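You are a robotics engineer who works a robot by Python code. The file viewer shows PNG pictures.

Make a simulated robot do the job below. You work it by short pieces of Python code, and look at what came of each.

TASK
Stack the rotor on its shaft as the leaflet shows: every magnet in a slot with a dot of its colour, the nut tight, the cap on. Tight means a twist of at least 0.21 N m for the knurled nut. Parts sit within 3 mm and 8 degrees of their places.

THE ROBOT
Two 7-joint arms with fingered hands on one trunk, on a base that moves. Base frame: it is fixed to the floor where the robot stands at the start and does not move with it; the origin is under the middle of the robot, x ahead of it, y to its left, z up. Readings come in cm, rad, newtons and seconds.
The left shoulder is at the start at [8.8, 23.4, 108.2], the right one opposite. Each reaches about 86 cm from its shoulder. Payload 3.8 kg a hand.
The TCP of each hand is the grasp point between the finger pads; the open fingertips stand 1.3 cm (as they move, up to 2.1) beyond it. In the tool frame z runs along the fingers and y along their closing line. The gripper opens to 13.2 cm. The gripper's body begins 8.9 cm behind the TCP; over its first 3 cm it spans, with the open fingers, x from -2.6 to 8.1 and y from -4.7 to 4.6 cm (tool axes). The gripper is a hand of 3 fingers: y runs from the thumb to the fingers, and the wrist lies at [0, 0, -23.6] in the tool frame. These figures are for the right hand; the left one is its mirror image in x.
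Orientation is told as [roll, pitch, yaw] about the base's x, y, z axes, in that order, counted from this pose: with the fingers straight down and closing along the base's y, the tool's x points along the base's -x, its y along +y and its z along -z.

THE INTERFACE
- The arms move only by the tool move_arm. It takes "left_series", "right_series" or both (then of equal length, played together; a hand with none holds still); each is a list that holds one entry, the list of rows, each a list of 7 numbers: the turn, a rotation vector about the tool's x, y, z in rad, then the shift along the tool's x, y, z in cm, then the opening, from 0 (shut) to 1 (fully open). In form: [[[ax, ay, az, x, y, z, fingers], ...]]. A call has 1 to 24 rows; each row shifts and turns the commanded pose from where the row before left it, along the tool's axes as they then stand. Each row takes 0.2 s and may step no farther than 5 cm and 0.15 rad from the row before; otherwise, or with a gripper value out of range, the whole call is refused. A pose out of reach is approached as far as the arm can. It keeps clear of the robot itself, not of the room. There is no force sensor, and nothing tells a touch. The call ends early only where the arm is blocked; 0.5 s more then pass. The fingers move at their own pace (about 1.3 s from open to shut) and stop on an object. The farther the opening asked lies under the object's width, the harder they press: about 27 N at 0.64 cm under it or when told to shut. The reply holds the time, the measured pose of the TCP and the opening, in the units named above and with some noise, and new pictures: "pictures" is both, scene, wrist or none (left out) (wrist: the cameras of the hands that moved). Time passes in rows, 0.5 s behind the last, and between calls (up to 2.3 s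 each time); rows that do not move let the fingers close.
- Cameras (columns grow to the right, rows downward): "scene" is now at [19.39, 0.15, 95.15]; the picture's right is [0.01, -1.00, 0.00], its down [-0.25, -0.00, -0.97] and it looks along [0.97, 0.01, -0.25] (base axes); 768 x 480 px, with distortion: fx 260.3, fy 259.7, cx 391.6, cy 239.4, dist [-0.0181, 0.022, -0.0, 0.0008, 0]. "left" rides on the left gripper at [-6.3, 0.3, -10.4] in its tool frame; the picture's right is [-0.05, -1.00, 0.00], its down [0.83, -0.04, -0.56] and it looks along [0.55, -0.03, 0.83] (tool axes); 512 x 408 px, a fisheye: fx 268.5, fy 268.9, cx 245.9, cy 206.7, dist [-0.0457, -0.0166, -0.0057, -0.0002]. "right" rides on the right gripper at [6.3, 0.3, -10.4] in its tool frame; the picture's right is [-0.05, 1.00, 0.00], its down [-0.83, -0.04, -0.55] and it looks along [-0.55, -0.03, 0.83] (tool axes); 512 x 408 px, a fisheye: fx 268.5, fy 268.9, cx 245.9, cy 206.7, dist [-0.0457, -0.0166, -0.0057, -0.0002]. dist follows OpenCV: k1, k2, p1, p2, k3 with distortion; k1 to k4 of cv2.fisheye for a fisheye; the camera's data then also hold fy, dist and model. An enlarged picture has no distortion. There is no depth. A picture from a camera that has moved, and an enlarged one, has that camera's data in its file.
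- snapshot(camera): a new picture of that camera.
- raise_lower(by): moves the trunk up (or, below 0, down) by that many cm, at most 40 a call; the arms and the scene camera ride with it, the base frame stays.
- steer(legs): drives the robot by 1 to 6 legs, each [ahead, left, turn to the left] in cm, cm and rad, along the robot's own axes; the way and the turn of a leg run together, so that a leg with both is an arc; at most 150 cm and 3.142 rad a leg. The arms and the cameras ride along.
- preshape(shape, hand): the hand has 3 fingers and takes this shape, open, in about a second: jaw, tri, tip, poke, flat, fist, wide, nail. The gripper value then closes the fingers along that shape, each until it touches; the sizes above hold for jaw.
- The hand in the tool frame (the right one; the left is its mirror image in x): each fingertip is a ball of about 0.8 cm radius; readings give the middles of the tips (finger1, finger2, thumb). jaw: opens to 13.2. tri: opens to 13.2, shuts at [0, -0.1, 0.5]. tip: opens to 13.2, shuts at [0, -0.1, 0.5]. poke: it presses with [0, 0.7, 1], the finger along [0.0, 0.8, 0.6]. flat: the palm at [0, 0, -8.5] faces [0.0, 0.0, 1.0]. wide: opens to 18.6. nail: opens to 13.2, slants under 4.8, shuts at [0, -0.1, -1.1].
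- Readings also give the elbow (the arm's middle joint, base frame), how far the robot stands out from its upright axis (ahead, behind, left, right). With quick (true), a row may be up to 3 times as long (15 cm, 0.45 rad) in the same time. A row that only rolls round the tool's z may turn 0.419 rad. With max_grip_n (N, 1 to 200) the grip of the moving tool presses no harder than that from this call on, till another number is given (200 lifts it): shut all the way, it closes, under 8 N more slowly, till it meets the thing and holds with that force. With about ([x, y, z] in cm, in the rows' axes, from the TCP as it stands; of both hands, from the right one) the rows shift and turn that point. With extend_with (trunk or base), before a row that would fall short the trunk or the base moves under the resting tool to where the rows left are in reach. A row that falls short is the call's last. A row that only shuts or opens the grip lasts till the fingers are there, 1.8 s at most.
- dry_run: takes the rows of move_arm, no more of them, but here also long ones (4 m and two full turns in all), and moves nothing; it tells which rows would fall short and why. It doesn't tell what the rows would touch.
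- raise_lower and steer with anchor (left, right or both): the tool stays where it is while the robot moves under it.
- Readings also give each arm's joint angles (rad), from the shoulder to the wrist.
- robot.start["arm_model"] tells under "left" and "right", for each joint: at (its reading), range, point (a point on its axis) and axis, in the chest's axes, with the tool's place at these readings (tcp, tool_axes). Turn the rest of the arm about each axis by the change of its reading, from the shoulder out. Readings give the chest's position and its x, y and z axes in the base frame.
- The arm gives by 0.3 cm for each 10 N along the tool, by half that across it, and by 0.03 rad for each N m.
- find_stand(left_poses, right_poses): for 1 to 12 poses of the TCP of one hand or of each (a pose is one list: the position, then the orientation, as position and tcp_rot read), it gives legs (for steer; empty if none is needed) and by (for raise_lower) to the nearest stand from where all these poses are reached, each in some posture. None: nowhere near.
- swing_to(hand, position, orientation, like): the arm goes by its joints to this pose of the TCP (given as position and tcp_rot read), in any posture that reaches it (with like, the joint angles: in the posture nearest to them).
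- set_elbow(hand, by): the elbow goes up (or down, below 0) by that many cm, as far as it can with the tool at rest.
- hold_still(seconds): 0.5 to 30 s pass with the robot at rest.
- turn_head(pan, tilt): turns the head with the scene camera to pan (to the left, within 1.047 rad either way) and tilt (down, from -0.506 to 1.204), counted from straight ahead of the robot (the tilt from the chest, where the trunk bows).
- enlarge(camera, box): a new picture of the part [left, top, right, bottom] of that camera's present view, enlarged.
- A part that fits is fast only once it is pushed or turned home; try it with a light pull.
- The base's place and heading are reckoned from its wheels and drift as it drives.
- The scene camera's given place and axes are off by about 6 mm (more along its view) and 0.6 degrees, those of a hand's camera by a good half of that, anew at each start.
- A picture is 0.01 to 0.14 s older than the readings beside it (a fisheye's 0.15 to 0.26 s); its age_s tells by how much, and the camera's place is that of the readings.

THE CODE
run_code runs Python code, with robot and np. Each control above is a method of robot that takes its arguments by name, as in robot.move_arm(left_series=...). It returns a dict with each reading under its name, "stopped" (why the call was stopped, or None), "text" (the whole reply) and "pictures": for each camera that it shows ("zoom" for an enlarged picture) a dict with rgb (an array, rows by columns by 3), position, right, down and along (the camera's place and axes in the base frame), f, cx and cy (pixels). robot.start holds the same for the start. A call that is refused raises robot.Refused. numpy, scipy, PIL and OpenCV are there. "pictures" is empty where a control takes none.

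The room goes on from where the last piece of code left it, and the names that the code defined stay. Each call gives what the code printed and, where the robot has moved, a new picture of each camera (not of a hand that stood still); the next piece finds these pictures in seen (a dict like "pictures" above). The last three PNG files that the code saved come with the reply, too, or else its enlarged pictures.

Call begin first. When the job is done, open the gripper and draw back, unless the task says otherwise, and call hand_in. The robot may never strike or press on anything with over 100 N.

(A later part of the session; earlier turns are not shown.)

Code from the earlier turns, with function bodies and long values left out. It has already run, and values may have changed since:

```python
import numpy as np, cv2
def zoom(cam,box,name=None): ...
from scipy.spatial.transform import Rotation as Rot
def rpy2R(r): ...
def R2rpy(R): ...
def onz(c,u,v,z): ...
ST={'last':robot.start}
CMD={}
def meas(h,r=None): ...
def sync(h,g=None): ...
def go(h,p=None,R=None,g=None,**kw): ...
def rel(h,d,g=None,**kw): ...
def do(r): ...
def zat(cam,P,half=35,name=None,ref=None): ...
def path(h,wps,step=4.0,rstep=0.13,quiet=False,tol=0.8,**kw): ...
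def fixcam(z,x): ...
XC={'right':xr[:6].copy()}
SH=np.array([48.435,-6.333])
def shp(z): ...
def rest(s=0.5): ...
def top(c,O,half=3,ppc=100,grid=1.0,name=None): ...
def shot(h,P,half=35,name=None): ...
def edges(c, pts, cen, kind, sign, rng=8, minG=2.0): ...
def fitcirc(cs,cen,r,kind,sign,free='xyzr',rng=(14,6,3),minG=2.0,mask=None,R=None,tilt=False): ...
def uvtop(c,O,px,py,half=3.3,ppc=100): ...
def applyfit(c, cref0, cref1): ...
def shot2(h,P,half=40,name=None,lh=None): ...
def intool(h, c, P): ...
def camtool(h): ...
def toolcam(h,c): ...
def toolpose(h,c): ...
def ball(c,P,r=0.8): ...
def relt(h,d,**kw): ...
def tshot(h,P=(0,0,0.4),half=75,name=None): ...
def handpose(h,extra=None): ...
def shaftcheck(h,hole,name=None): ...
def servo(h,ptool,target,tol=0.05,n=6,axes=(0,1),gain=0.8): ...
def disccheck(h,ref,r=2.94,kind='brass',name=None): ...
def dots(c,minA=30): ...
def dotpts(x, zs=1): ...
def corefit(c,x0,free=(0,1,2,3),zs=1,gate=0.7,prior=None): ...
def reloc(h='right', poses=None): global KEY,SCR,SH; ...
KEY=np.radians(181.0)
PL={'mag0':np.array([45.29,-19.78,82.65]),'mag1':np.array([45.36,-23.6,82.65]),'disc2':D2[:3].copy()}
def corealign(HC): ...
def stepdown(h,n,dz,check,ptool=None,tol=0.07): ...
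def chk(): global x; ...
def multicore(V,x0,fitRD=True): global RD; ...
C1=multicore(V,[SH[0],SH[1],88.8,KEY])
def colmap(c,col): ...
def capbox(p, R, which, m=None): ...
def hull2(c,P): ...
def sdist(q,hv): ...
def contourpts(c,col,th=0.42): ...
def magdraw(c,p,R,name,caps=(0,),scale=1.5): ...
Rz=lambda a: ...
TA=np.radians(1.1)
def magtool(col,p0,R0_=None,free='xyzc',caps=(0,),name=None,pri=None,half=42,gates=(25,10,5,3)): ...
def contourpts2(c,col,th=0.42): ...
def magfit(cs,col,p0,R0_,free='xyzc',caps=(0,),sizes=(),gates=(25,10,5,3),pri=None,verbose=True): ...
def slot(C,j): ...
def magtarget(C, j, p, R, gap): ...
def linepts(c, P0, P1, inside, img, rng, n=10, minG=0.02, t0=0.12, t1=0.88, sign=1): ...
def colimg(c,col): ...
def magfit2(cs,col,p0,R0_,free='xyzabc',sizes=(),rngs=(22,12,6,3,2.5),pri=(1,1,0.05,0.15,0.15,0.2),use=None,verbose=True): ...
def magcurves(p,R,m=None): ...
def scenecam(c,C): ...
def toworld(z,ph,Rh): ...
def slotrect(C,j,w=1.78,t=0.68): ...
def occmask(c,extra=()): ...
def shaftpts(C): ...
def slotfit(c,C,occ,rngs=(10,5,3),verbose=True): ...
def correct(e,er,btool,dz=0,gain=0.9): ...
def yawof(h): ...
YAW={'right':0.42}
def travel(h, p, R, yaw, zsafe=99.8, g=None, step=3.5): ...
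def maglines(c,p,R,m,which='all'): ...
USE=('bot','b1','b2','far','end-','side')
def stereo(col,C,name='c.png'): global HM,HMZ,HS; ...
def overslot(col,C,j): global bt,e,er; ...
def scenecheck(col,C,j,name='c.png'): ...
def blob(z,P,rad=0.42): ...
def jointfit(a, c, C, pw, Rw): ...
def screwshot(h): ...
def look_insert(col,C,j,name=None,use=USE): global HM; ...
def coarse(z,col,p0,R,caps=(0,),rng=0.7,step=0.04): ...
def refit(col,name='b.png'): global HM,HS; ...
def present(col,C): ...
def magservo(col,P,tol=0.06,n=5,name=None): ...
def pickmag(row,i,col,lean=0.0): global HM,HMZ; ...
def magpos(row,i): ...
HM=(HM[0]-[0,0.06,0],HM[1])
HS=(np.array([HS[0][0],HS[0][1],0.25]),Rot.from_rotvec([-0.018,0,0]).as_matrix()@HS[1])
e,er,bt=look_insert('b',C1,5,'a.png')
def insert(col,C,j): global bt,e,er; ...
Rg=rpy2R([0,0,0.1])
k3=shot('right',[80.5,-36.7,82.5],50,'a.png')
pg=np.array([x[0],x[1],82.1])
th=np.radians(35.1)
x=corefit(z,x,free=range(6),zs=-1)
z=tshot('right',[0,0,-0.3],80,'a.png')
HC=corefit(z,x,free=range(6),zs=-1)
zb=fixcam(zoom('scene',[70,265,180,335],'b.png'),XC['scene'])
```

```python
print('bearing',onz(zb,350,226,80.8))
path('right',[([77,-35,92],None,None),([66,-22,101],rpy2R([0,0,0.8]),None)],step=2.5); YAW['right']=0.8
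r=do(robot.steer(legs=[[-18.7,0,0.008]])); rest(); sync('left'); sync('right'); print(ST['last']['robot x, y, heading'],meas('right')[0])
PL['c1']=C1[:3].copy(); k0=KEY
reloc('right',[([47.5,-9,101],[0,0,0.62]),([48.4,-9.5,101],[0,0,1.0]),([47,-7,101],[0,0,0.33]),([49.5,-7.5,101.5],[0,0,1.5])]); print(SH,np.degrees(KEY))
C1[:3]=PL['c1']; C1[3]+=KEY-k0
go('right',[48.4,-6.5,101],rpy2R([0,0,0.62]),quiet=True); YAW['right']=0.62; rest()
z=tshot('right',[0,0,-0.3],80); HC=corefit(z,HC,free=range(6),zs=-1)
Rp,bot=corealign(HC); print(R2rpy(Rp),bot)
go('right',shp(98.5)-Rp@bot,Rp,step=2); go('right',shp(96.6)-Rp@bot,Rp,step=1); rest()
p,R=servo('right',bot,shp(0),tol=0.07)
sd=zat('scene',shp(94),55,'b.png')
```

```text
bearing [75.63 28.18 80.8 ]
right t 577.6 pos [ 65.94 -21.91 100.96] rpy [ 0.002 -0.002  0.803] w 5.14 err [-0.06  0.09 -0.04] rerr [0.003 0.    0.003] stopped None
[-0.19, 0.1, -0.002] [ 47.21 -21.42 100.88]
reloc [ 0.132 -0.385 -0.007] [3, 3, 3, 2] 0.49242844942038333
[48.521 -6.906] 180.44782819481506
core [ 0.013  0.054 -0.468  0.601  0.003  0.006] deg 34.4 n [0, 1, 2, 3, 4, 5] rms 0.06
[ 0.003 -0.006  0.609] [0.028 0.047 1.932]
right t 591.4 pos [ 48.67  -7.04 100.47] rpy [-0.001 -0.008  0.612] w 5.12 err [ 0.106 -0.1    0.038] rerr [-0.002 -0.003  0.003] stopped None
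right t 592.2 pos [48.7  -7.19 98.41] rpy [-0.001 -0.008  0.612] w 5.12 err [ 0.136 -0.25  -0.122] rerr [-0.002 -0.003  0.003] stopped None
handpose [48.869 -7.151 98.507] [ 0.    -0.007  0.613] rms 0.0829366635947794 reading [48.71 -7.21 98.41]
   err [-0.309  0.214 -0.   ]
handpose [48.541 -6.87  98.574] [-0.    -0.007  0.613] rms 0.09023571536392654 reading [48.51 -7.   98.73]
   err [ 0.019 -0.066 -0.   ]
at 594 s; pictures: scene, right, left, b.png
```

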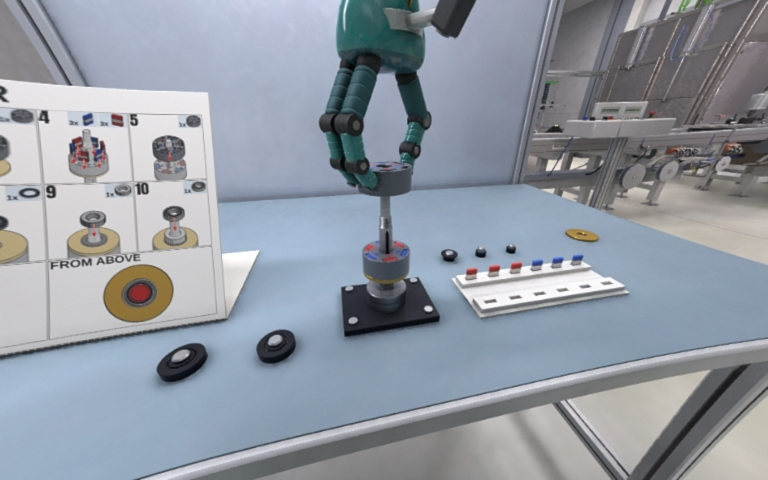

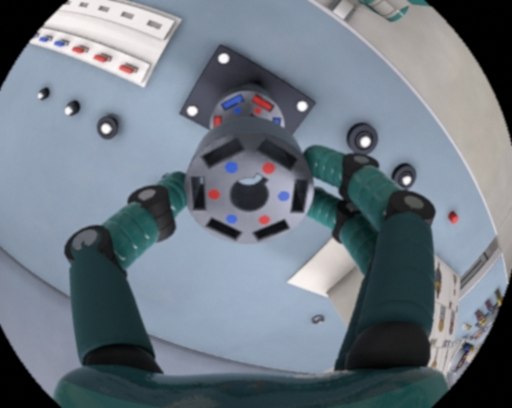

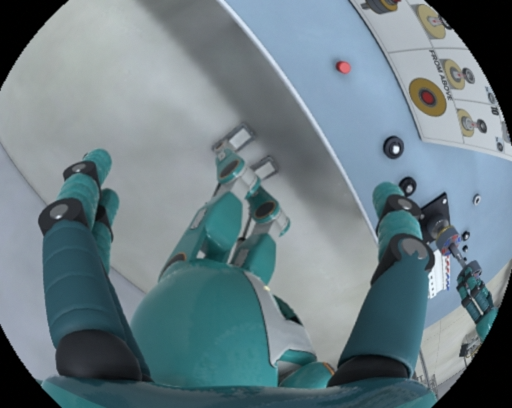

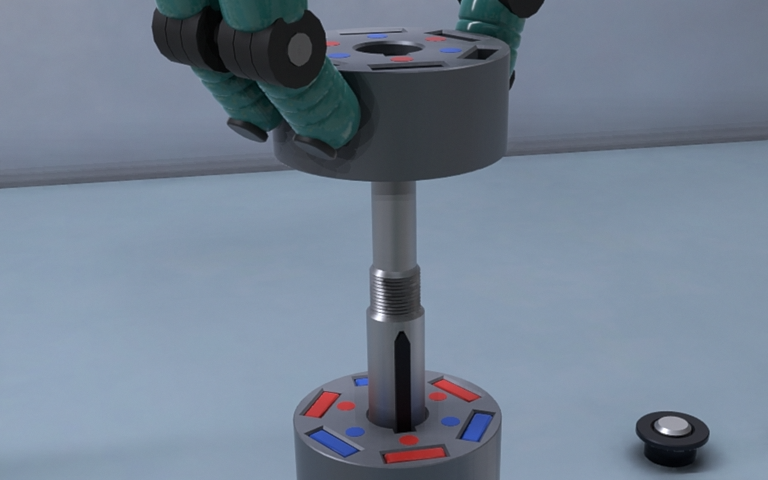

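```python
x=HC.copy()
ok=stepdown('right',3,1.35,chk,bot,0.06)
if ok: ok=stepdown('right',5,0.4,chk,bot,0.06)
if ok: ok=stepdown('right',2,0.55,chk,bot,0.08)
sd=zat('scene',shp(90),45,'b.png')
```

```text
[48.32 -6.87 97.18] [ 0.003 -0.101 -0.002]
core [ 0.01   0.055 -0.463  0.601  0.004  0.006] deg 34.4 n [0, 1, 2, 3, 4, 5] rms 0.07
handpose [48.534 -6.903 97.148] [ 0.001 -0.009  0.613] rms 0.11183221023363843 reading [48.32 -6.87 97.18]
   err [ 0.024 -0.037 -0.   ]
[48.49 -6.91 95.84] [ 0.173 -0.141  0.008]
core [ 0.011  0.055 -0.465  0.6    0.003  0.006] deg 34.4 n [0, 1, 2, 3, 4, 5] rms 0.06
handpose [48.573 -6.863 95.849] [ 0.    -0.007  0.613] rms 0.12209723484823756 reading [48.49 -6.91 95.84]
   err [-0.012 -0.073 -0.   ]
handpose [48.45  -6.954 95.802] [-0.001 -0.008  0.613] rms 0.045155346641107146 reading [48.33 -6.91 95.71]
   err [ 0.107  0.019 -0.   ]
[48.28 -6.91 94.46] [-0.028 -0.083 -0.022]
core [ 0.013  0.055 -0.468  0.6    0.003  0.007] deg 34.4 n [0, 1, 2, 3, 4, 5] rms 0.07
handpose [48.458 -7.02  94.508] [-0.001 -0.008  0.613] rms 0.0999702768600723 reading [48.28 -6.91 94.46]
   err [ 0.099  0.083 -0.   ]
handpose [48.631 -6.936 94.448] [-0.    -0.006  0.613] rms 0.0941570590076759 reading [48.42 -7.   94.52]
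   err [-0.07   0.002 -0.   ]
[48.45 -6.84 94.18] [ 0.063 -0.08   0.098]
core [ 0.026  0.054 -0.492  0.603  0.009  0.005] deg 34.5 n [0, 1, 2, 3, 4, 5] rms 0.43
handpose [48.607 -6.903 94.091] [ 0.002 -0.009  0.613] rms 0.1395484224046569 reading [48.45 -6.84 94.18]
   err [-0.048 -0.037 -0.   ]
[48.51 -6.95 93.71] [ 0.123 -0.19   0.028]
core [ 0.008  0.055 -0.462  0.601  0.006  0.01 ] deg 34.4 n [0, 1, 2, 5] rms 0.15
handpose [48.62  -6.893 93.666] [-0.001 -0.007  0.613] rms 0.09946120076981586 reading [48.51 -6.95 93.71]
   err [-0.061 -0.043 -0.   ]
handpose [48.532 -6.986 93.661] [ 0.002 -0.008  0.613] rms 0.15364010215029728 reading [48.27 -6.95 93.79]
   err [ 0.028  0.046 -0.   ]
[48.32 -7.06 93.31] [-0.018 -0.266  0.028]
core [ 0.02   0.05  -0.477  0.607  0.015  0.013] deg 34.8 n [0, 1, 2, 3, 5] rms 0.41
handpose [48.575 -6.982 93.337] [ 0.    -0.007  0.613] rms 0.11061606379055025 reading [48.32 -7.06 93.31]
   err [-0.015  0.045 -0.   ]
[48.5  -7.   92.89] [ 0.162 -0.206  0.008]
core [ 0.012  0.051 -0.465  0.6    0.005  0.008] deg 34.4 n [0, 1, 2, 5] rms 0.13
handpose [48.499 -6.873 92.912] [-0.001 -0.008  0.613] rms 0.10534373980626772 reading [48.5  -7.   92.89]
   err [ 0.059 -0.062 -0.   ]
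handpose [48.517 -6.879 92.882] [-0.001 -0.008  0.613] rms 0.11433320294661363 reading [48.5  -7.   92.88]
   err [ 0.041 -0.055 -0.   ]
[48.51 -6.94 92.52] [ 0.124 -0.096  0.038]
core [ 0.011  0.055 -0.463  0.599  0.004  0.008] deg 34.3 n [0, 1, 2, 5] rms 0.13
handpose [48.542 -6.942 92.494] [ 0.001 -0.008  0.613] rms 0.1308286923731932 reading [48.51 -6.94 92.52]
   err [ 0.018  0.004 -0.   ]
[48.5  -7.03 91.9 ] [ 0.114 -0.186 -0.032]
core [ 0.021  0.048 -0.477  0.607  0.016  0.013] deg 34.8 n [0, 1, 2, 3, 5] rms 0.45
handpose [48.606 -6.94  91.892] [ 0.    -0.006  0.613] rms 0.142332794510427 reading [48.5  -7.03 91.9 ]
   err [-0.044  0.005 -0.   ]
[48.39 -6.99 91.31] [ 0.004 -0.146 -0.072]
core [ 0.008  0.054 -0.46   0.599  0.005  0.007] deg 34.3 n [0, 1, 2, 5] rms 0.15
handpose [48.515 -6.946 91.366] [ 0.    -0.008  0.613] rms 0.14705726744522338 reading [48.39 -6.99 91.31]
   err [ 0.044  0.008 -0.   ]
at 608 s; pictures: scene, right, a.png, b.png
```

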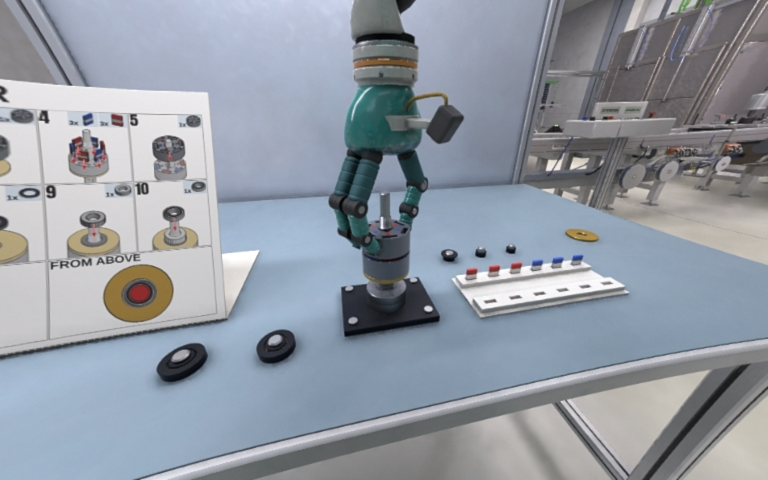

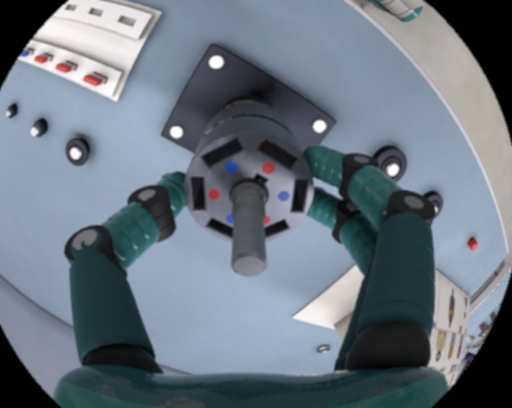

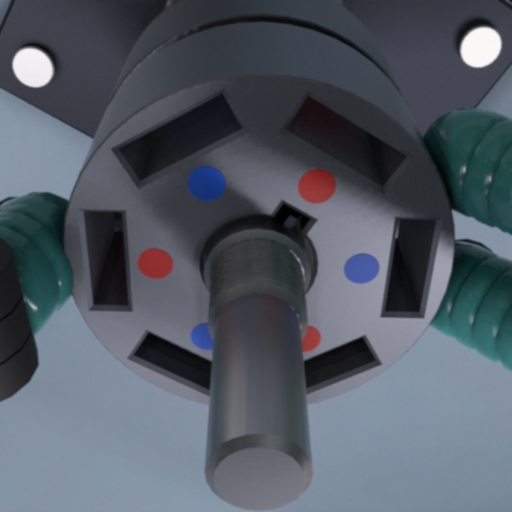

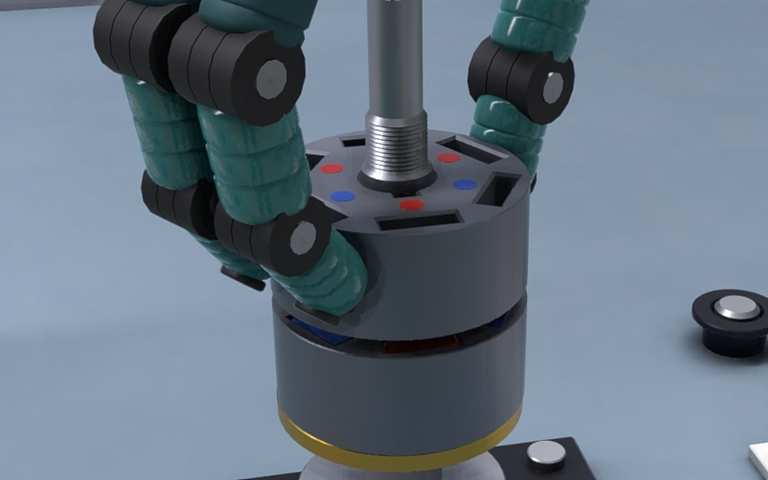

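```python
rel('right',[0,0,-0.38],step=0.3); rest(); chk()
go('right',g=0.58); rest(1.0)
go('right',[CMD['right']['p'][0],CMD['right']['p'][1],101],step=3); go('right',g=1.0); rest()
V=[]
for yaw in [0.5,1.5,2.6,3.7]:
    R=rpy2R([0,0,yaw]); go('right',shp(100.5)+R[:,0]*3.5,R,quiet=True); rest(); YAW['right']=yaw
    V.append(shot2('right',shp(91.4),42))
C2=multicore(V,[SH[0],SH[1],91.4,KEY],fitRD=False)
top(V[2],C2[:3],3.3,110,0.5,'a.png')
sd=zat('scene',shp(89),45,'b.png')
travel('right',magpos(1,1)+[-1.5,0,0],rpy2R([0,0,0.42]),0.42); go('right',magpos(1,1)+[-1.5,0,7]); rest()
for i in [0,1]:
    w=shot2('right',magpos(1,i),40); p0,sc=coarse(w,'r',magpos(1,i),Rz(TA),rng=1.0); print(p0-magpos(1,i),sc)
```

```text
right t 609.0 pos [48.48 -6.9  91.01] rpy [-0.001 -0.008  0.612] w 5.12 err [ 0.094 -0.056  0.008] rerr [-0.002 -0.003  0.003] stopped None
core [ 0.008  0.056 -0.459  0.599  0.005  0.007] deg 34.3 n [0, 1, 2, 5] rms 0.12
right t 610.7 pos [48.49 -6.9  90.99] rpy [-0.001 -0.008  0.612] w 7.6 err [ 0.104 -0.056 -0.012] rerr [-0.002 -0.003  0.003] stopped None
right t 612.9 pos [ 48.39  -7.09 101.  ] rpy [ 0.    -0.008  0.612] w 7.62 err [ 0.004 -0.246 -0.   ] rerr [-0.001 -0.003  0.003] stopped None
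right t 613.9 pos [ 48.41  -7.09 100.97] rpy [-0.001 -0.008  0.612] w 13.14 err [ 0.024 -0.246 -0.03 ] rerr [-0.002 -0.003  0.003] stopped None
right fit [ 0.015  0.021 -0.028 -0.001 -0.     0.   ] 0.17516848974148633
right fit [-0.031  0.005 -0.065  0.001 -0.001 -0.   ] 0.13502916343376342
right fit [ 0.032 -0.015 -0.053  0.001  0.001  0.   ] 0.1361882778295547
right fit [ 0.109 -0.005 -0.006  0.001  0.003  0.001] 0.244963567216956
[48.574 -6.883 91.389  3.162  0.003 -0.01   1.556] 181.19415039561454 16 1.4143219058343446
right t 630.8 pos [ 49.84 -24.14  89.91] rpy [-0.003  0.     0.422] w 13.05 err [0.107 0.146 0.   ] rerr [-0.003 -0.001  0.002] stopped None
right fit [-0.052  0.056  0.035 -0.002 -0.004 -0.003] 0.18530322983782224
[-0.48  0.12  0.  ] 0.4993820353076911
right fit [-0.053  0.057  0.034 -0.002 -0.004 -0.003] 0.18705254278609235
[-0.52  0.12  0.  ] 0.4950422726299064
at 631 s; pictures: scene, right, a.png, b.png
```

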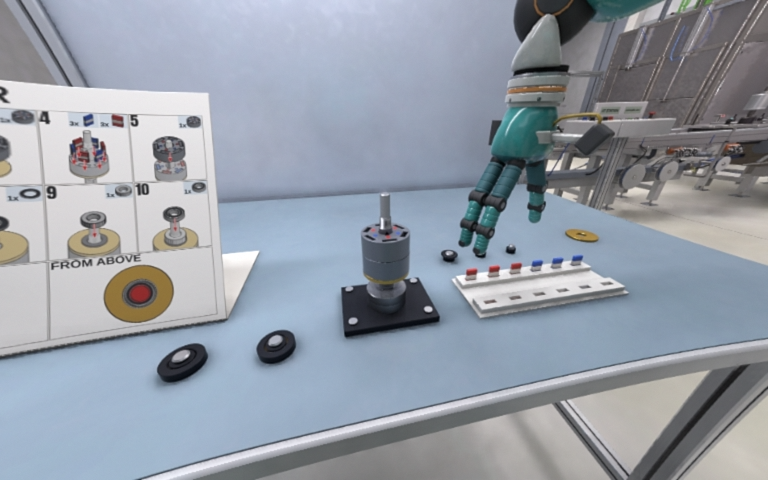

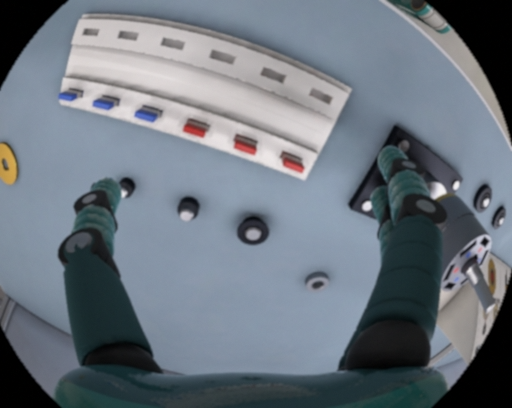

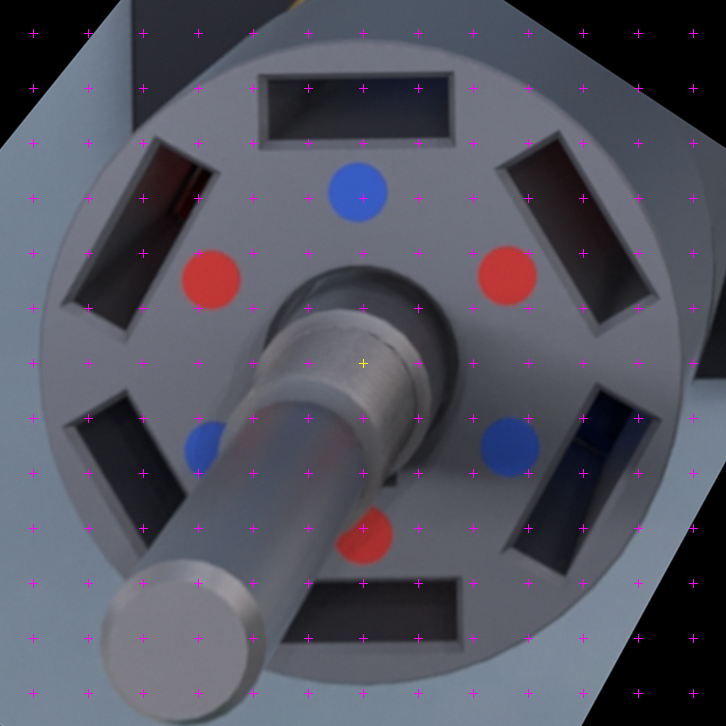

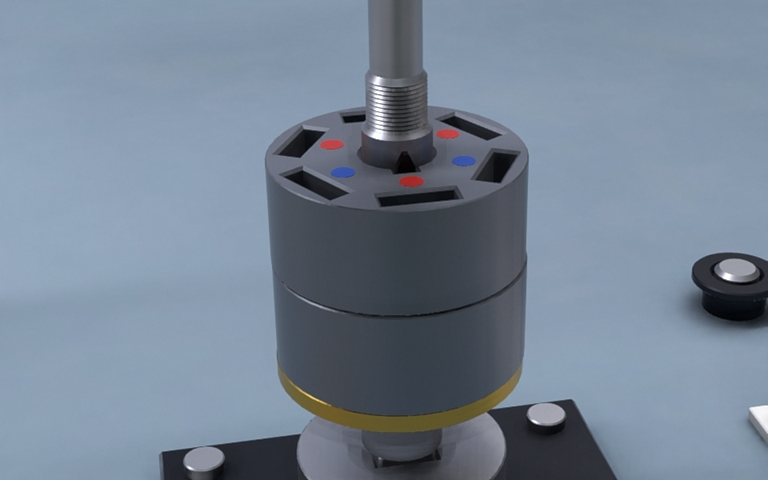

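```python
C2[4:]=0; ROWD=5.5; TA=np.radians(0.7)
def magpos(row,i):
    return PL['mag0']+i*3.84*np.array([np.sin(TA),-np.cos(TA),0])+row*ROWD*np.array([np.cos(TA),np.sin(TA),0])+[0,-0.05,0.02*i]
pickmag(1,0,'r'); present('r',C2); overslot('r',C2,0)
```

```text
tray [-0.431  0.104  1.695] 0.51 [-0.011  0.014]
tray [-0.561  0.02   1.65 ] 0.51 [-0.021  0.01 ]
tray [-0.67   0.09   0.775] 0.52 [-0.01  0.  ]
tray [-0.554  0.014  0.715] 0.52 [-0.014  0.004]
tray [-0.551 -0.034  0.015] 0.51 [-0.011 -0.004]
held [-0.58  0.07  0.  ] 0.46 0.91 [[1.2, 0.73, 0.27], [-1.23, 1.27, 0.47], [0.07, -1.34, 0.36]]
mag [-0.522  0.02   0.006] dturn [ 0.037 -0.007  0.016] {} bot:10/0.0 b1:12/-0.0 b2:12/-0.0 far:12/0.0 end-:5/3.4 side:5/0.3
handpose [ 51.537 -11.028  94.517] [0.005 0.001 2.522] rms 0.06435969163421212 reading [ 51.56 -11.01  94.51]
scene dots 5 [ 0.116 -0.168  0.097] 0.37
mag [ 51.121 -10.805  94.625] dturn [ 0.018 -0.018 -0.014] {} bot:10/-0.1 b1:12/-0.1 b2:12/0.2 far:12/0.2 end-:7/-0.3 side:5/-0.2 bot:12/-0.2 b1:12/-0.1 b2:11/-0.6 far:11/-0.3 end-:7/-0.8 side:7/0.9 sidef:7/0.4
stereo in tool [-0.468  0.061 -0.108] [ 0.062 -0.003  0.03 ]
rad 0.235 tan -0.163 gap 1.028 turn [-0.007  0.011 -0.03 ] | held [-0.431  0.008 -0.107] | screws 3 edges 72 med 0.76 core [ 0.033 -0.006] | z-read 0.08
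rad 0.069 tan -0.017 gap 0.387 turn [-0.003  0.006 -0.008] | held [-0.435 -0.015 -0.107] | screws 3 edges 57 med 0.55 core [ 0.023 -0.017] | z-read 0.03
at 657 s; pictures: scene, right, b.png, a.png, c.png
```

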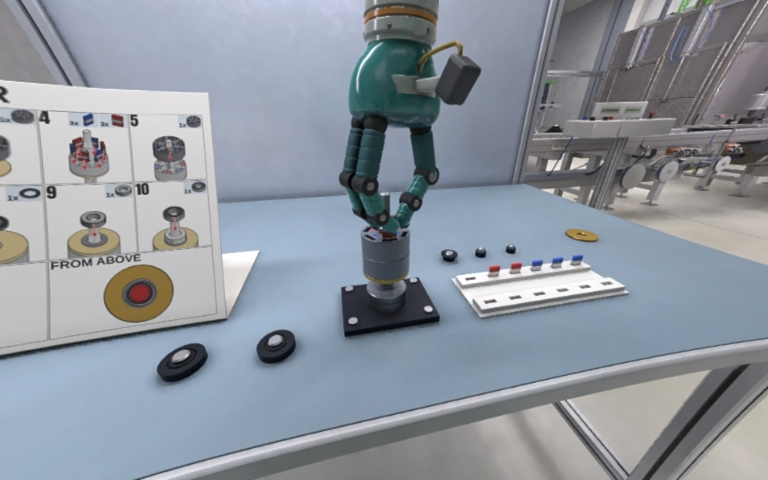

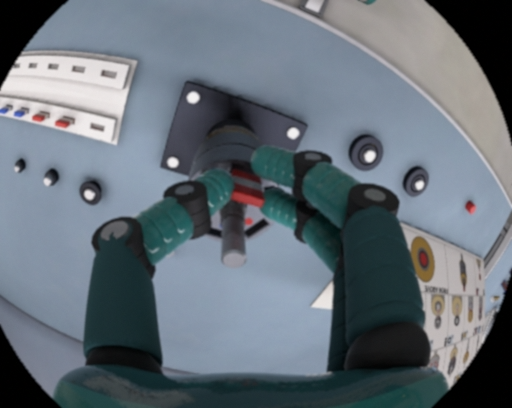

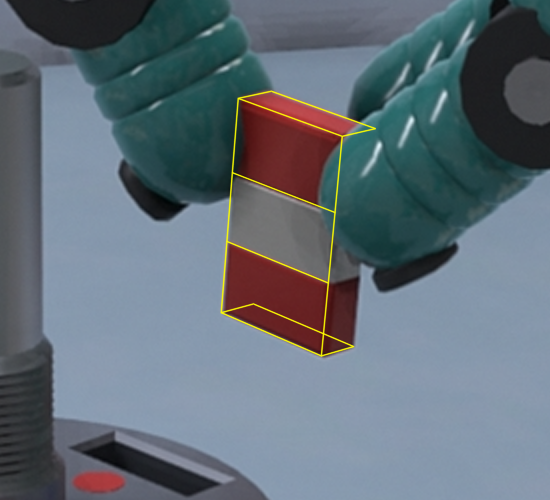

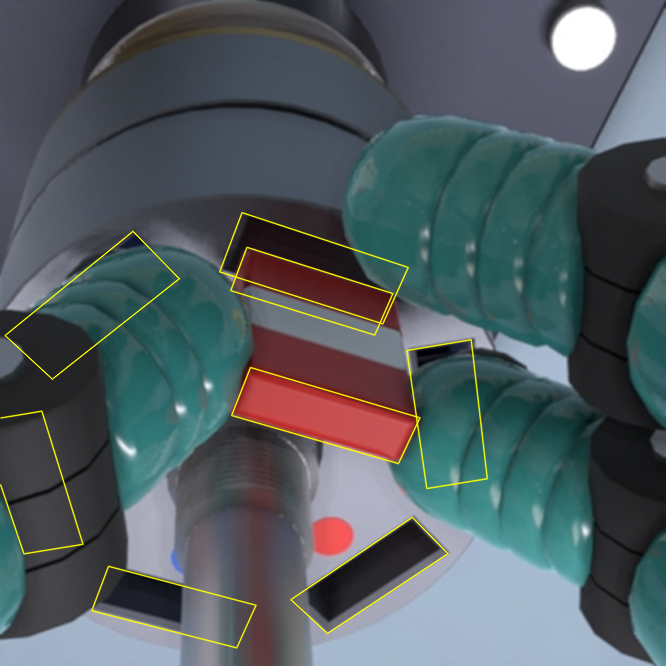

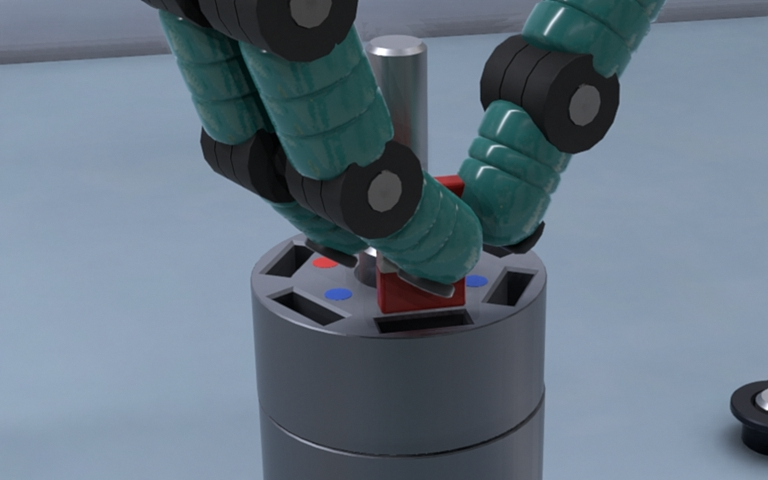

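```python
insert('r',C2,0)
import shutil; shutil.copy('b.png','d.png')
pickmag(1,1,'r'); present('r',C2); overslot('r',C2,2)
```

```text
rad 0.072 tan 0.019 gap 0.367 turn [ 0.006 -0.006  0.019] | held [-0.439  0.071 -0.105] | screws 3 edges 49 med 0.71 core [ 0.006 -0.023] | z-read 0.01
rad -0.026 tan 0.041 gap 0.458 turn [ 0.006 -0.     0.   ] | held [-0.436  0.09  -0.105] | screws 3 edges 46 med 3.57 core [-0.02  -0.001] | z-read 0.15
rad 0.032 tan 0.040 gap 0.109 turn [-0.009  0.008 -0.019] | held [-0.423  0.005 -0.106] | screws 3 edges 60 med 0.47 core [-0.006 -0.024] | z-read 0.04
rad -0.037 tan -0.056 gap -0.188 turn [-0.008 -0.011  0.004] | held [-0.45   0.024 -0.107] | screws 3 edges 40 med 0.64 core [ 0.008 -0.013] | z-read -0.02
rad -0.046 tan 0.035 gap -0.417 turn [-0.005 -0.005 -0.003] | held [-0.467  0.109 -0.106] | screws 3 edges 30 med 0.51 core [0.006 0.017] | z-read -0.03
rad -0.017 tan 0.014 gap -0.776 turn [-0.007  0.003  0.   ] | held [-0.439  0.066 -0.106] | screws 3 edges 29 med 0.25 core [ 0.006 -0.012] | z-read 0.03
tray [-0.42 -0.02  1.7 ] 0.52 [-0.   -0.03]
tray [-0.661  0.046  1.735] 0.51 [-0.001 -0.004]
tray [-0.58  -0.037  1.695] 0.51 [-0.    -0.007]
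tray [-0.506 -0.026  0.78 ] 0.53 [-0.006  0.004]
tray [-0.507 -0.087  0.78 ] 0.51 [-0.007 -0.017]
tray [-0.546 -0.002  0.76 ] 0.52 [-0.006 -0.012]
tray [-0.613  0.021 -0.045] 0.51 [-0.033  0.011]
tray [-0.582 -0.017 -0.04 ] 0.52 [-0.002 -0.027]
held [-0.62  0.11  0.  ] 0.46 0.71 [[1.15, 1.1, 0.55], [-1.18, 1.54, 0.53], [0.04, -1.33, 0.56]]
mag [-0.579  0.104  0.001] dturn [ 0.004 -0.021 -0.009] {} bot:12/-0.0 b1:12/-0.0 b2:12/0.0 far:12/0.0 end-:7/0.1 side:7/-0.0
handpose [ 51.434 -10.964  94.578] [ 0.002 -0.001  2.524] rms 0.08538897811083646 reading [ 51.28 -10.98  94.57]
scene dots 5 [ 0.147 -0.169  0.065] 0.47
mag [ 50.929 -10.744  94.65 ] dturn [ 0.004 -0.002 -0.003] {} bot:12/0.0 b1:12/-0.1 b2:12/0.2 far:12/0.2 end-:7/-0.3 side:7/0.0 bot:12/-0.3 b1:12/-0.1 b2:12/-0.6 far:12/-0.4 end-:7/-0.4 side:7/2.2 sidef:7/-1.0
stereo in tool [-0.539  0.113 -0.071] [ 0.008 -0.022 -0.006]
rad -0.065 tan -0.096 gap 0.865 turn [-0.002  0.001  0.004] | held [-0.537  0.111 -0.07 ] | screws 3 edges 68 med 0.55 core [-0.015  0.011] | z-read 0.05
rad 0.005 tan -0.015 gap 0.473 turn [ 0.    -0.    -0.005] | held [-0.538  0.112 -0.07 ] | screws 3 edges 57 med 0.46 core [-0.003  0.026] | z-read 0.01
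at 695 s; pictures: scene, right, b.png, a.png, c.png
```

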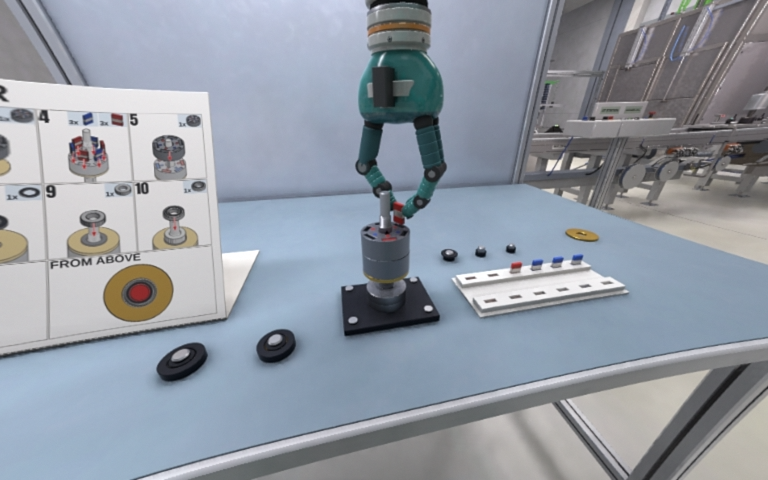

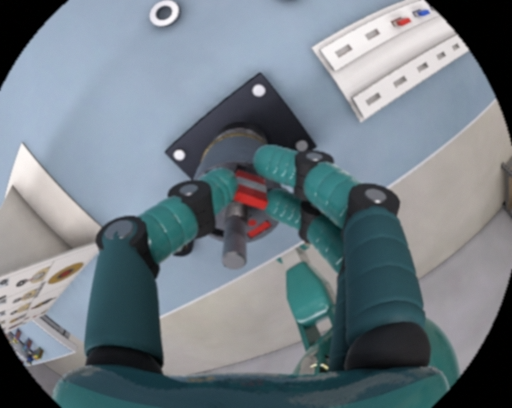

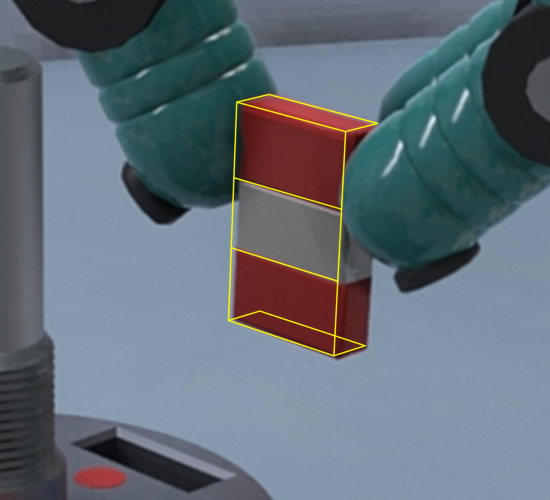

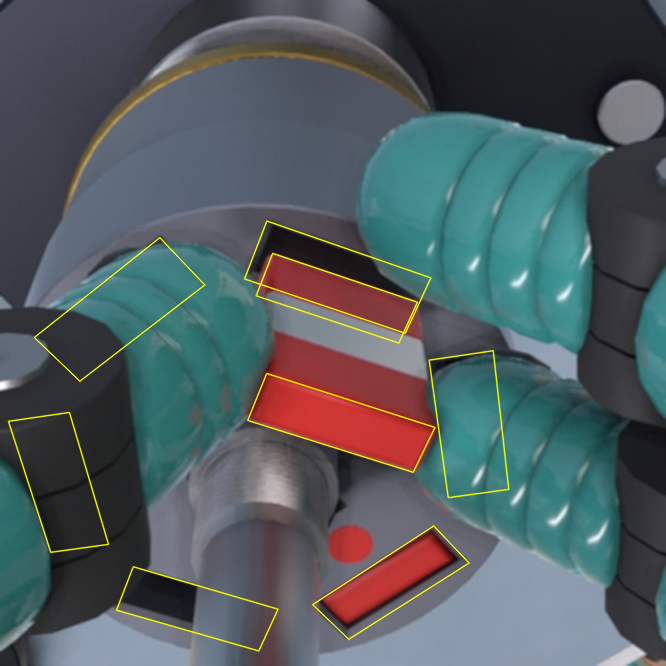

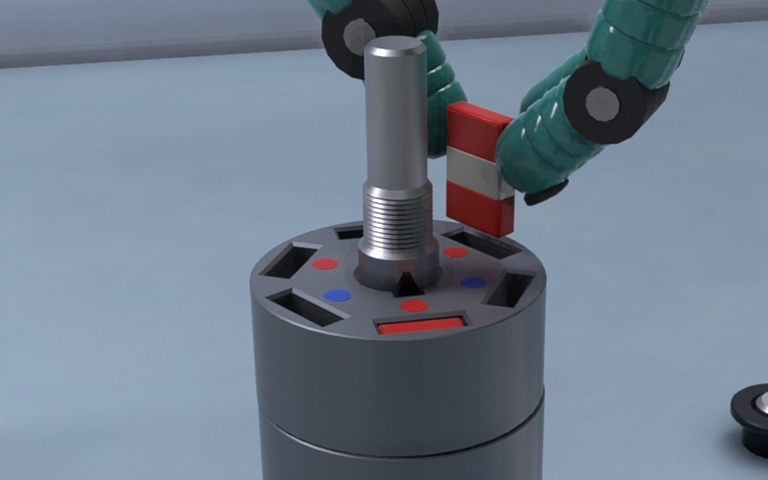

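```python
insert('r',C2,2)
pickmag(1,2,'r'); present('r',C2); overslot('r',C2,4)
```

```text
rad -0.123 tan 0.011 gap 0.224 turn [ 0.001  0.002 -0.005] | held [-0.539  0.11  -0.07 ] | screws 3 edges 53 med 0.38 core [-0.032  0.017] | z-read 0.11
rad -0.044 tan -0.054 gap 0.199 turn [-0.001  0.     0.004] | held [-0.539  0.111 -0.07 ] | screws 3 edges 59 med 0.44 core [-0.009  0.006] | z-read 0.02
rad 0.011 tan -0.023 gap -0.208 turn [-0.005 -0.006  0.005] | held [-0.535  0.115 -0.071] | screws 3 edges 43 med 0.39 core [0.003 0.021] | z-read 0.12
rad -0.039 tan 0.057 gap -0.442 turn [-0.009 -0.008  0.001] | held [-0.534  0.113 -0.07 ] | screws 2 edges 41 med 0.61 core [-0.016  0.012] | z-read 0.04
rad 0.086 tan 0.019 gap -0.838 turn [0.002 0.005 0.005] | held [-0.537  0.113 -0.072] | screws 2 edges 40 med 0.51 core [ 0.024 -0.01 ] | z-read -0.10
tray [-0.431  0.258  1.63 ] 0.51 [-0.011  0.008]
tray [-0.583 -0.061  1.65 ] 0.51 [-0.003 -0.031]
tray [-0.578 -0.047  0.85 ] 0.52 [ 0.002 -0.017]
tray [-0.54  -0.013 -0.   ] 0.52 [0.    0.017]
held [-0.62  0.11  0.  ] 0.43 0.94 [[1.1, 0.81, 0.24], [-1.19, 1.41, 0.42], [0.01, -1.22, 0.42]]
mag [-0.611  0.09   0.008] dturn [ 0.037 -0.007  0.053] {} bot:12/0.0 b1:12/0.1 b2:12/0.1 far:12/0.7 end-:5/2.6 side:5/0.3
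handpose [ 51.46  -11.029  94.641] [ 0.002 -0.002  2.522] rms 0.05253148589776468 reading [ 51.38 -10.96  94.59]
scene dots 5 [ 0.141 -0.168  0.061] 0.45
mag [ 50.947 -10.801  94.746] dturn [ 0.01  -0.007 -0.005] {} bot:12/-0.2 b1:12/-0.0 b2:12/0.4 far:12/0.6 end-:7/0.3 side:6/0.3 bot:12/-0.2 b1:12/-0.1 b2:12/-0.6 far:11/-0.4 end-:7/-0.5 side:7/0.8 sidef:7/0.0
stereo in tool [-0.55   0.113 -0.104] [ 0.049 -0.008  0.058]
rad 0.000 tan 0.363 gap 1.021 turn [-0.001 -0.     0.003] | held [-0.553  0.12  -0.102] | screws 2 edges 73 med 0.62 core [-0.011 -0.02 ] | z-read 0.09
rad 0.091 tan 0.007 gap 0.350 turn [ 0.001 -0.006  0.   ] | held [-0.552  0.113 -0.102] | screws 2 edges 64 med 0.41 core [-0.015 -0.006] | z-read 0.04
at 733 s; pictures: scene, right, b.png, a.png, c.png
```

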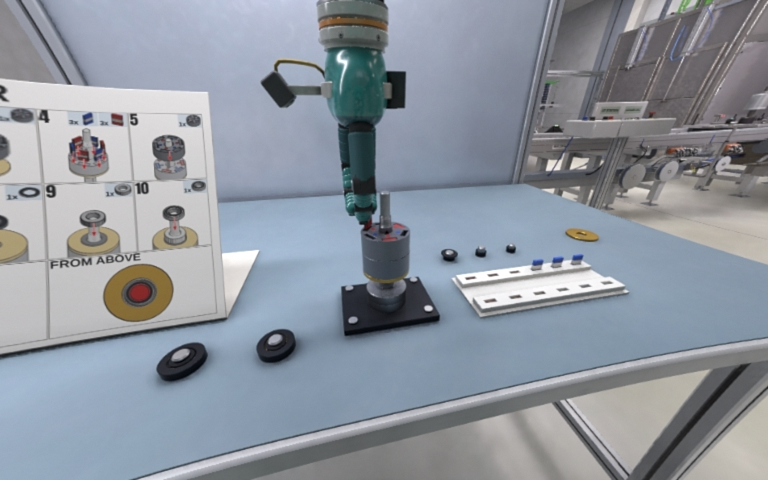

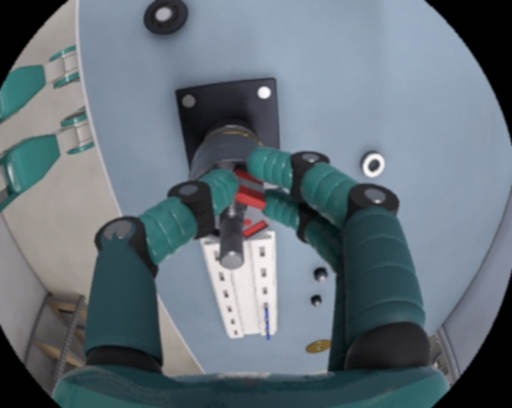

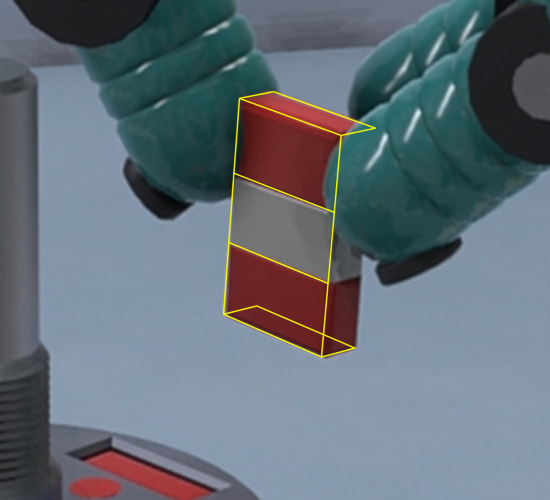

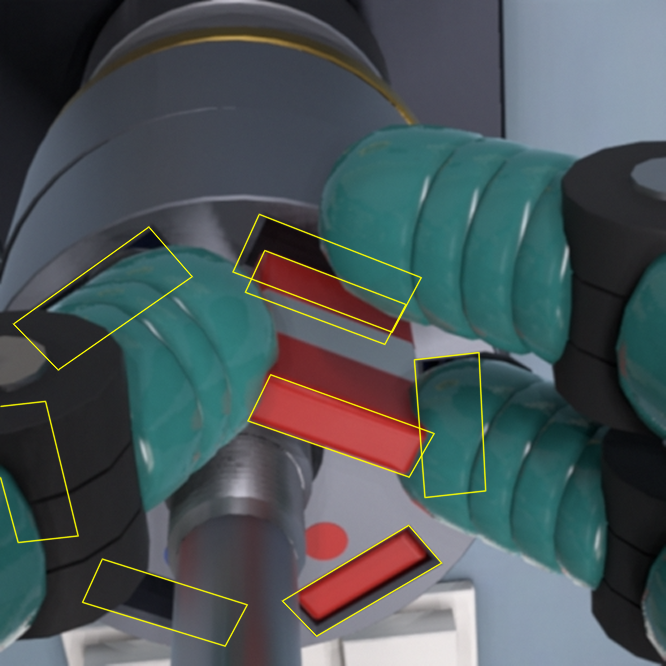

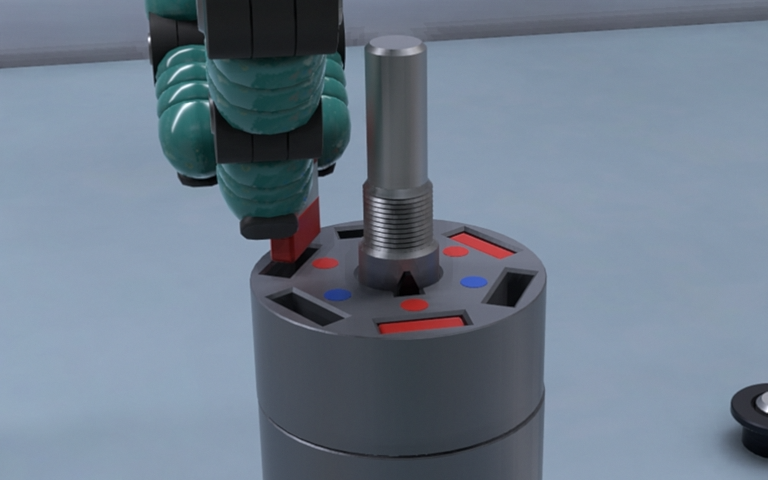

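```python
insert('r',C2,4)
pickmag(1,3,'b'); present('b',C2); overslot('b',C2,1)
```

```text
rad 0.001 tan -0.020 gap 0.344 turn [ 0.004 -0.005  0.001] | held [-0.552  0.114 -0.102] | screws 2 edges 56 med 0.33 core [-0.013  0.012] | z-read -0.00
rad -0.052 tan 0.015 gap 0.247 turn [-0.005  0.006  0.001] | held [-0.553  0.114 -0.102] | screws 2 edges 55 med 0.31 core [-0.018 -0.009] | z-read 0.10
rad -0.027 tan 0.064 gap -0.298 turn [ 0.     0.007 -0.004] | held [-0.551  0.117 -0.102] | screws 2 edges 46 med 0.29 core [-0.022  0.001] | z-read 0.01
rad -0.022 tan 0.005 gap -0.439 turn [ 0.001  0.009 -0.   ] | held [-0.555  0.129 -0.103] | screws 2 edges 42 med 0.40 core [-0.022 -0.012] | z-read 0.07
rad -0.025 tan -0.010 gap -0.615 turn [ 0.002  0.01  -0.002] | held [-0.555  0.128 -0.103] | screws 2 edges 44 med 0.66 core [-0.008 -0.008] | z-read 0.02
tray [-0.313  0.162  1.785] 0.52 [-0.013  0.032]
tray [-0.531 -0.02   1.785] 0.53 [0.009 0.01 ]
tray [-0.516 -0.025  0.93 ] 0.53 [-0.016  0.005]
tray [-0.634 -0.092  0.875] 0.52 [-0.014  0.018]
tray [-0.686  0.037  0.1  ] 0.51 [-0.026  0.027]
tray [-0.657 -0.034 -0.005] 0.51 [ 0.003 -0.004]
held [-0.66 -0.05  0.  ] 0.39 0.81 [[1.28, 0.81, 0.41], [-1.18, 1.29, 0.49], [-0.04, -1.48, 0.4]]
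mag [-0.615 -0.033  0.014] dturn [0.053 0.023 0.025] {} bot:9/-0.4 b1:12/-0.3 b2:12/0.2 far:12/0.2 end-:5/1.2 side:5/1.1
handpose [ 51.444 -11.081  94.609] [0.005 0.    2.524] rms 0.03762794169879172 reading [ 51.35 -11.07  94.53]
scene dots 5 [ 0.153 -0.167  0.079] 0.47
mag [ 50.928 -10.67   94.529] dturn [-0.022  0.026  0.019] {} bot:10/-0.2 b1:12/-0.1 b2:12/0.0 far:12/0.0 end-:7/0.2 bot:12/-0.0 b1:12/-0.1 b2:12/-0.8 far:11/-0.3 end-:7/-0.6 side:7/0.4 sidef:7/0.9
stereo in tool [-0.659 -0.037  0.08 ] [0.02  0.015 0.005]
rad 0.048 tan -0.229 gap 1.023 turn [ 0.014  0.002 -0.007] | held [-0.623 -0.078  0.081] | screws 2 edges 76 med 0.35 core [ 0.002 -0.007] | z-read 0.05
rad -0.072 tan 0.085 gap 0.438 turn [ 0.005 -0.003  0.002] | held [-0.664 -0.06   0.079] | screws 2 edges 76 med 0.60 core [0.001 0.005] | z-read 0.08
at 777 s; pictures: scene, right, b.png, a.png, c.png
```

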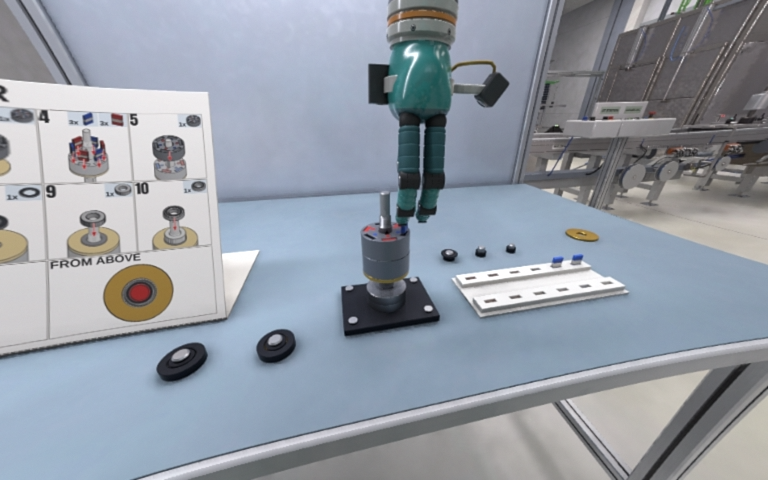

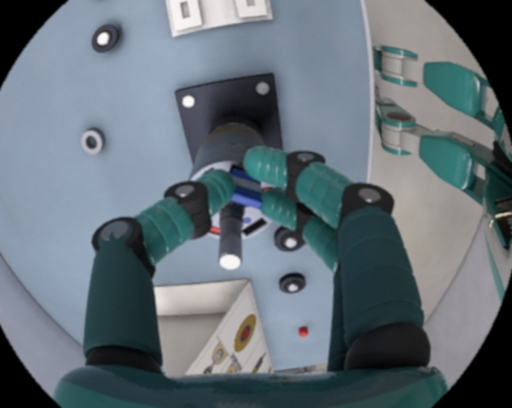

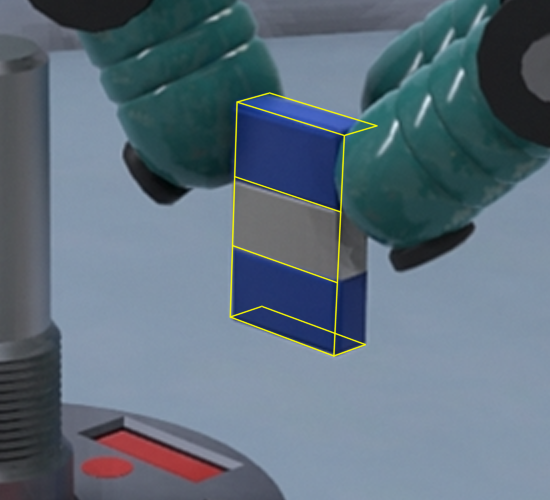

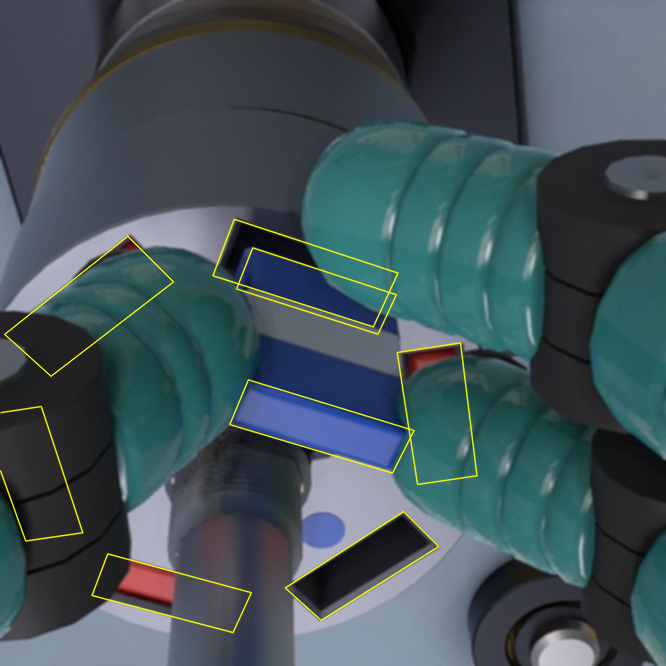

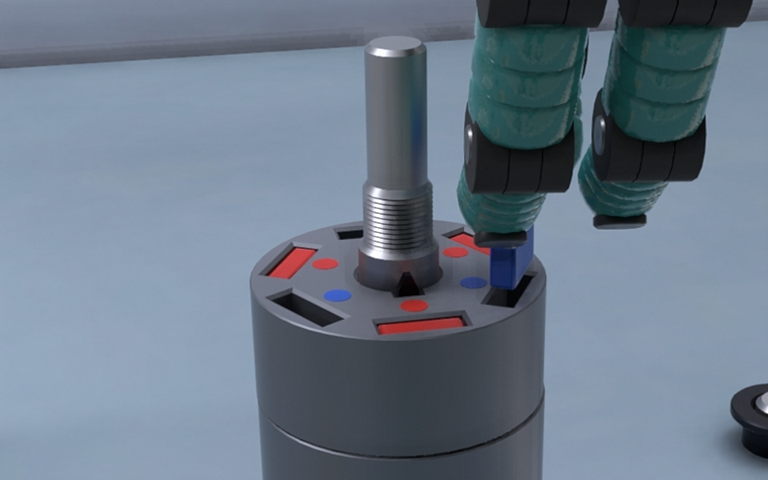

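```python
insert('b',C2,1)
ms=zat('scene',magpos(1,4),30,'a.png')
```

```text
rad -0.065 tan -0.063 gap 0.329 turn [ 0.003 -0.009  0.004] | held [-0.632 -0.104  0.079] | screws 2 edges 68 med 0.46 core [ 0.004 -0.004] | z-read 0.10
rad -0.028 tan -0.071 gap 0.346 turn [0.005 0.006 0.001] | held [-0.645 -0.081  0.079] | screws 2 edges 69 med 0.45 core [0.006 0.023] | z-read 0.11
rad 0.034 tan 0.076 gap 0.327 turn [ 0.006  0.004 -0.012] | held [-0.655 -0.062  0.079] | screws 2 edges 82 med 0.54 core [0.009 0.005] | z-read -0.04
rad -0.029 tan 0.083 gap 0.402 turn [-0.004 -0.004 -0.015] | held [-0.654 -0.03   0.078] | screws 2 edges 76 med 0.62 core [0.004 0.009] | z-read -0.05
rad 0.050 tan -0.101 gap 0.383 turn [0.002 0.002 0.016] | held [-0.622 -0.1    0.079] | screws 2 edges 67 med 0.44 core [0.004 0.005] | z-read 0.04
Traceback (most recent call last):
  File "code96", line 2, in <module>
    insert('b',C2,1)
    ~~~~~~^^^^^^^^^^
  File "code86", line 11, in insert
    if np.hypot(e[0],e[1])>0.09: raise Exception('not centred')
                                 ^^^^^^^^^^^^^^^^^^^^^^^^^^^^^^
Exception: not centred
at 783 s; pictures: scene, a.png
```

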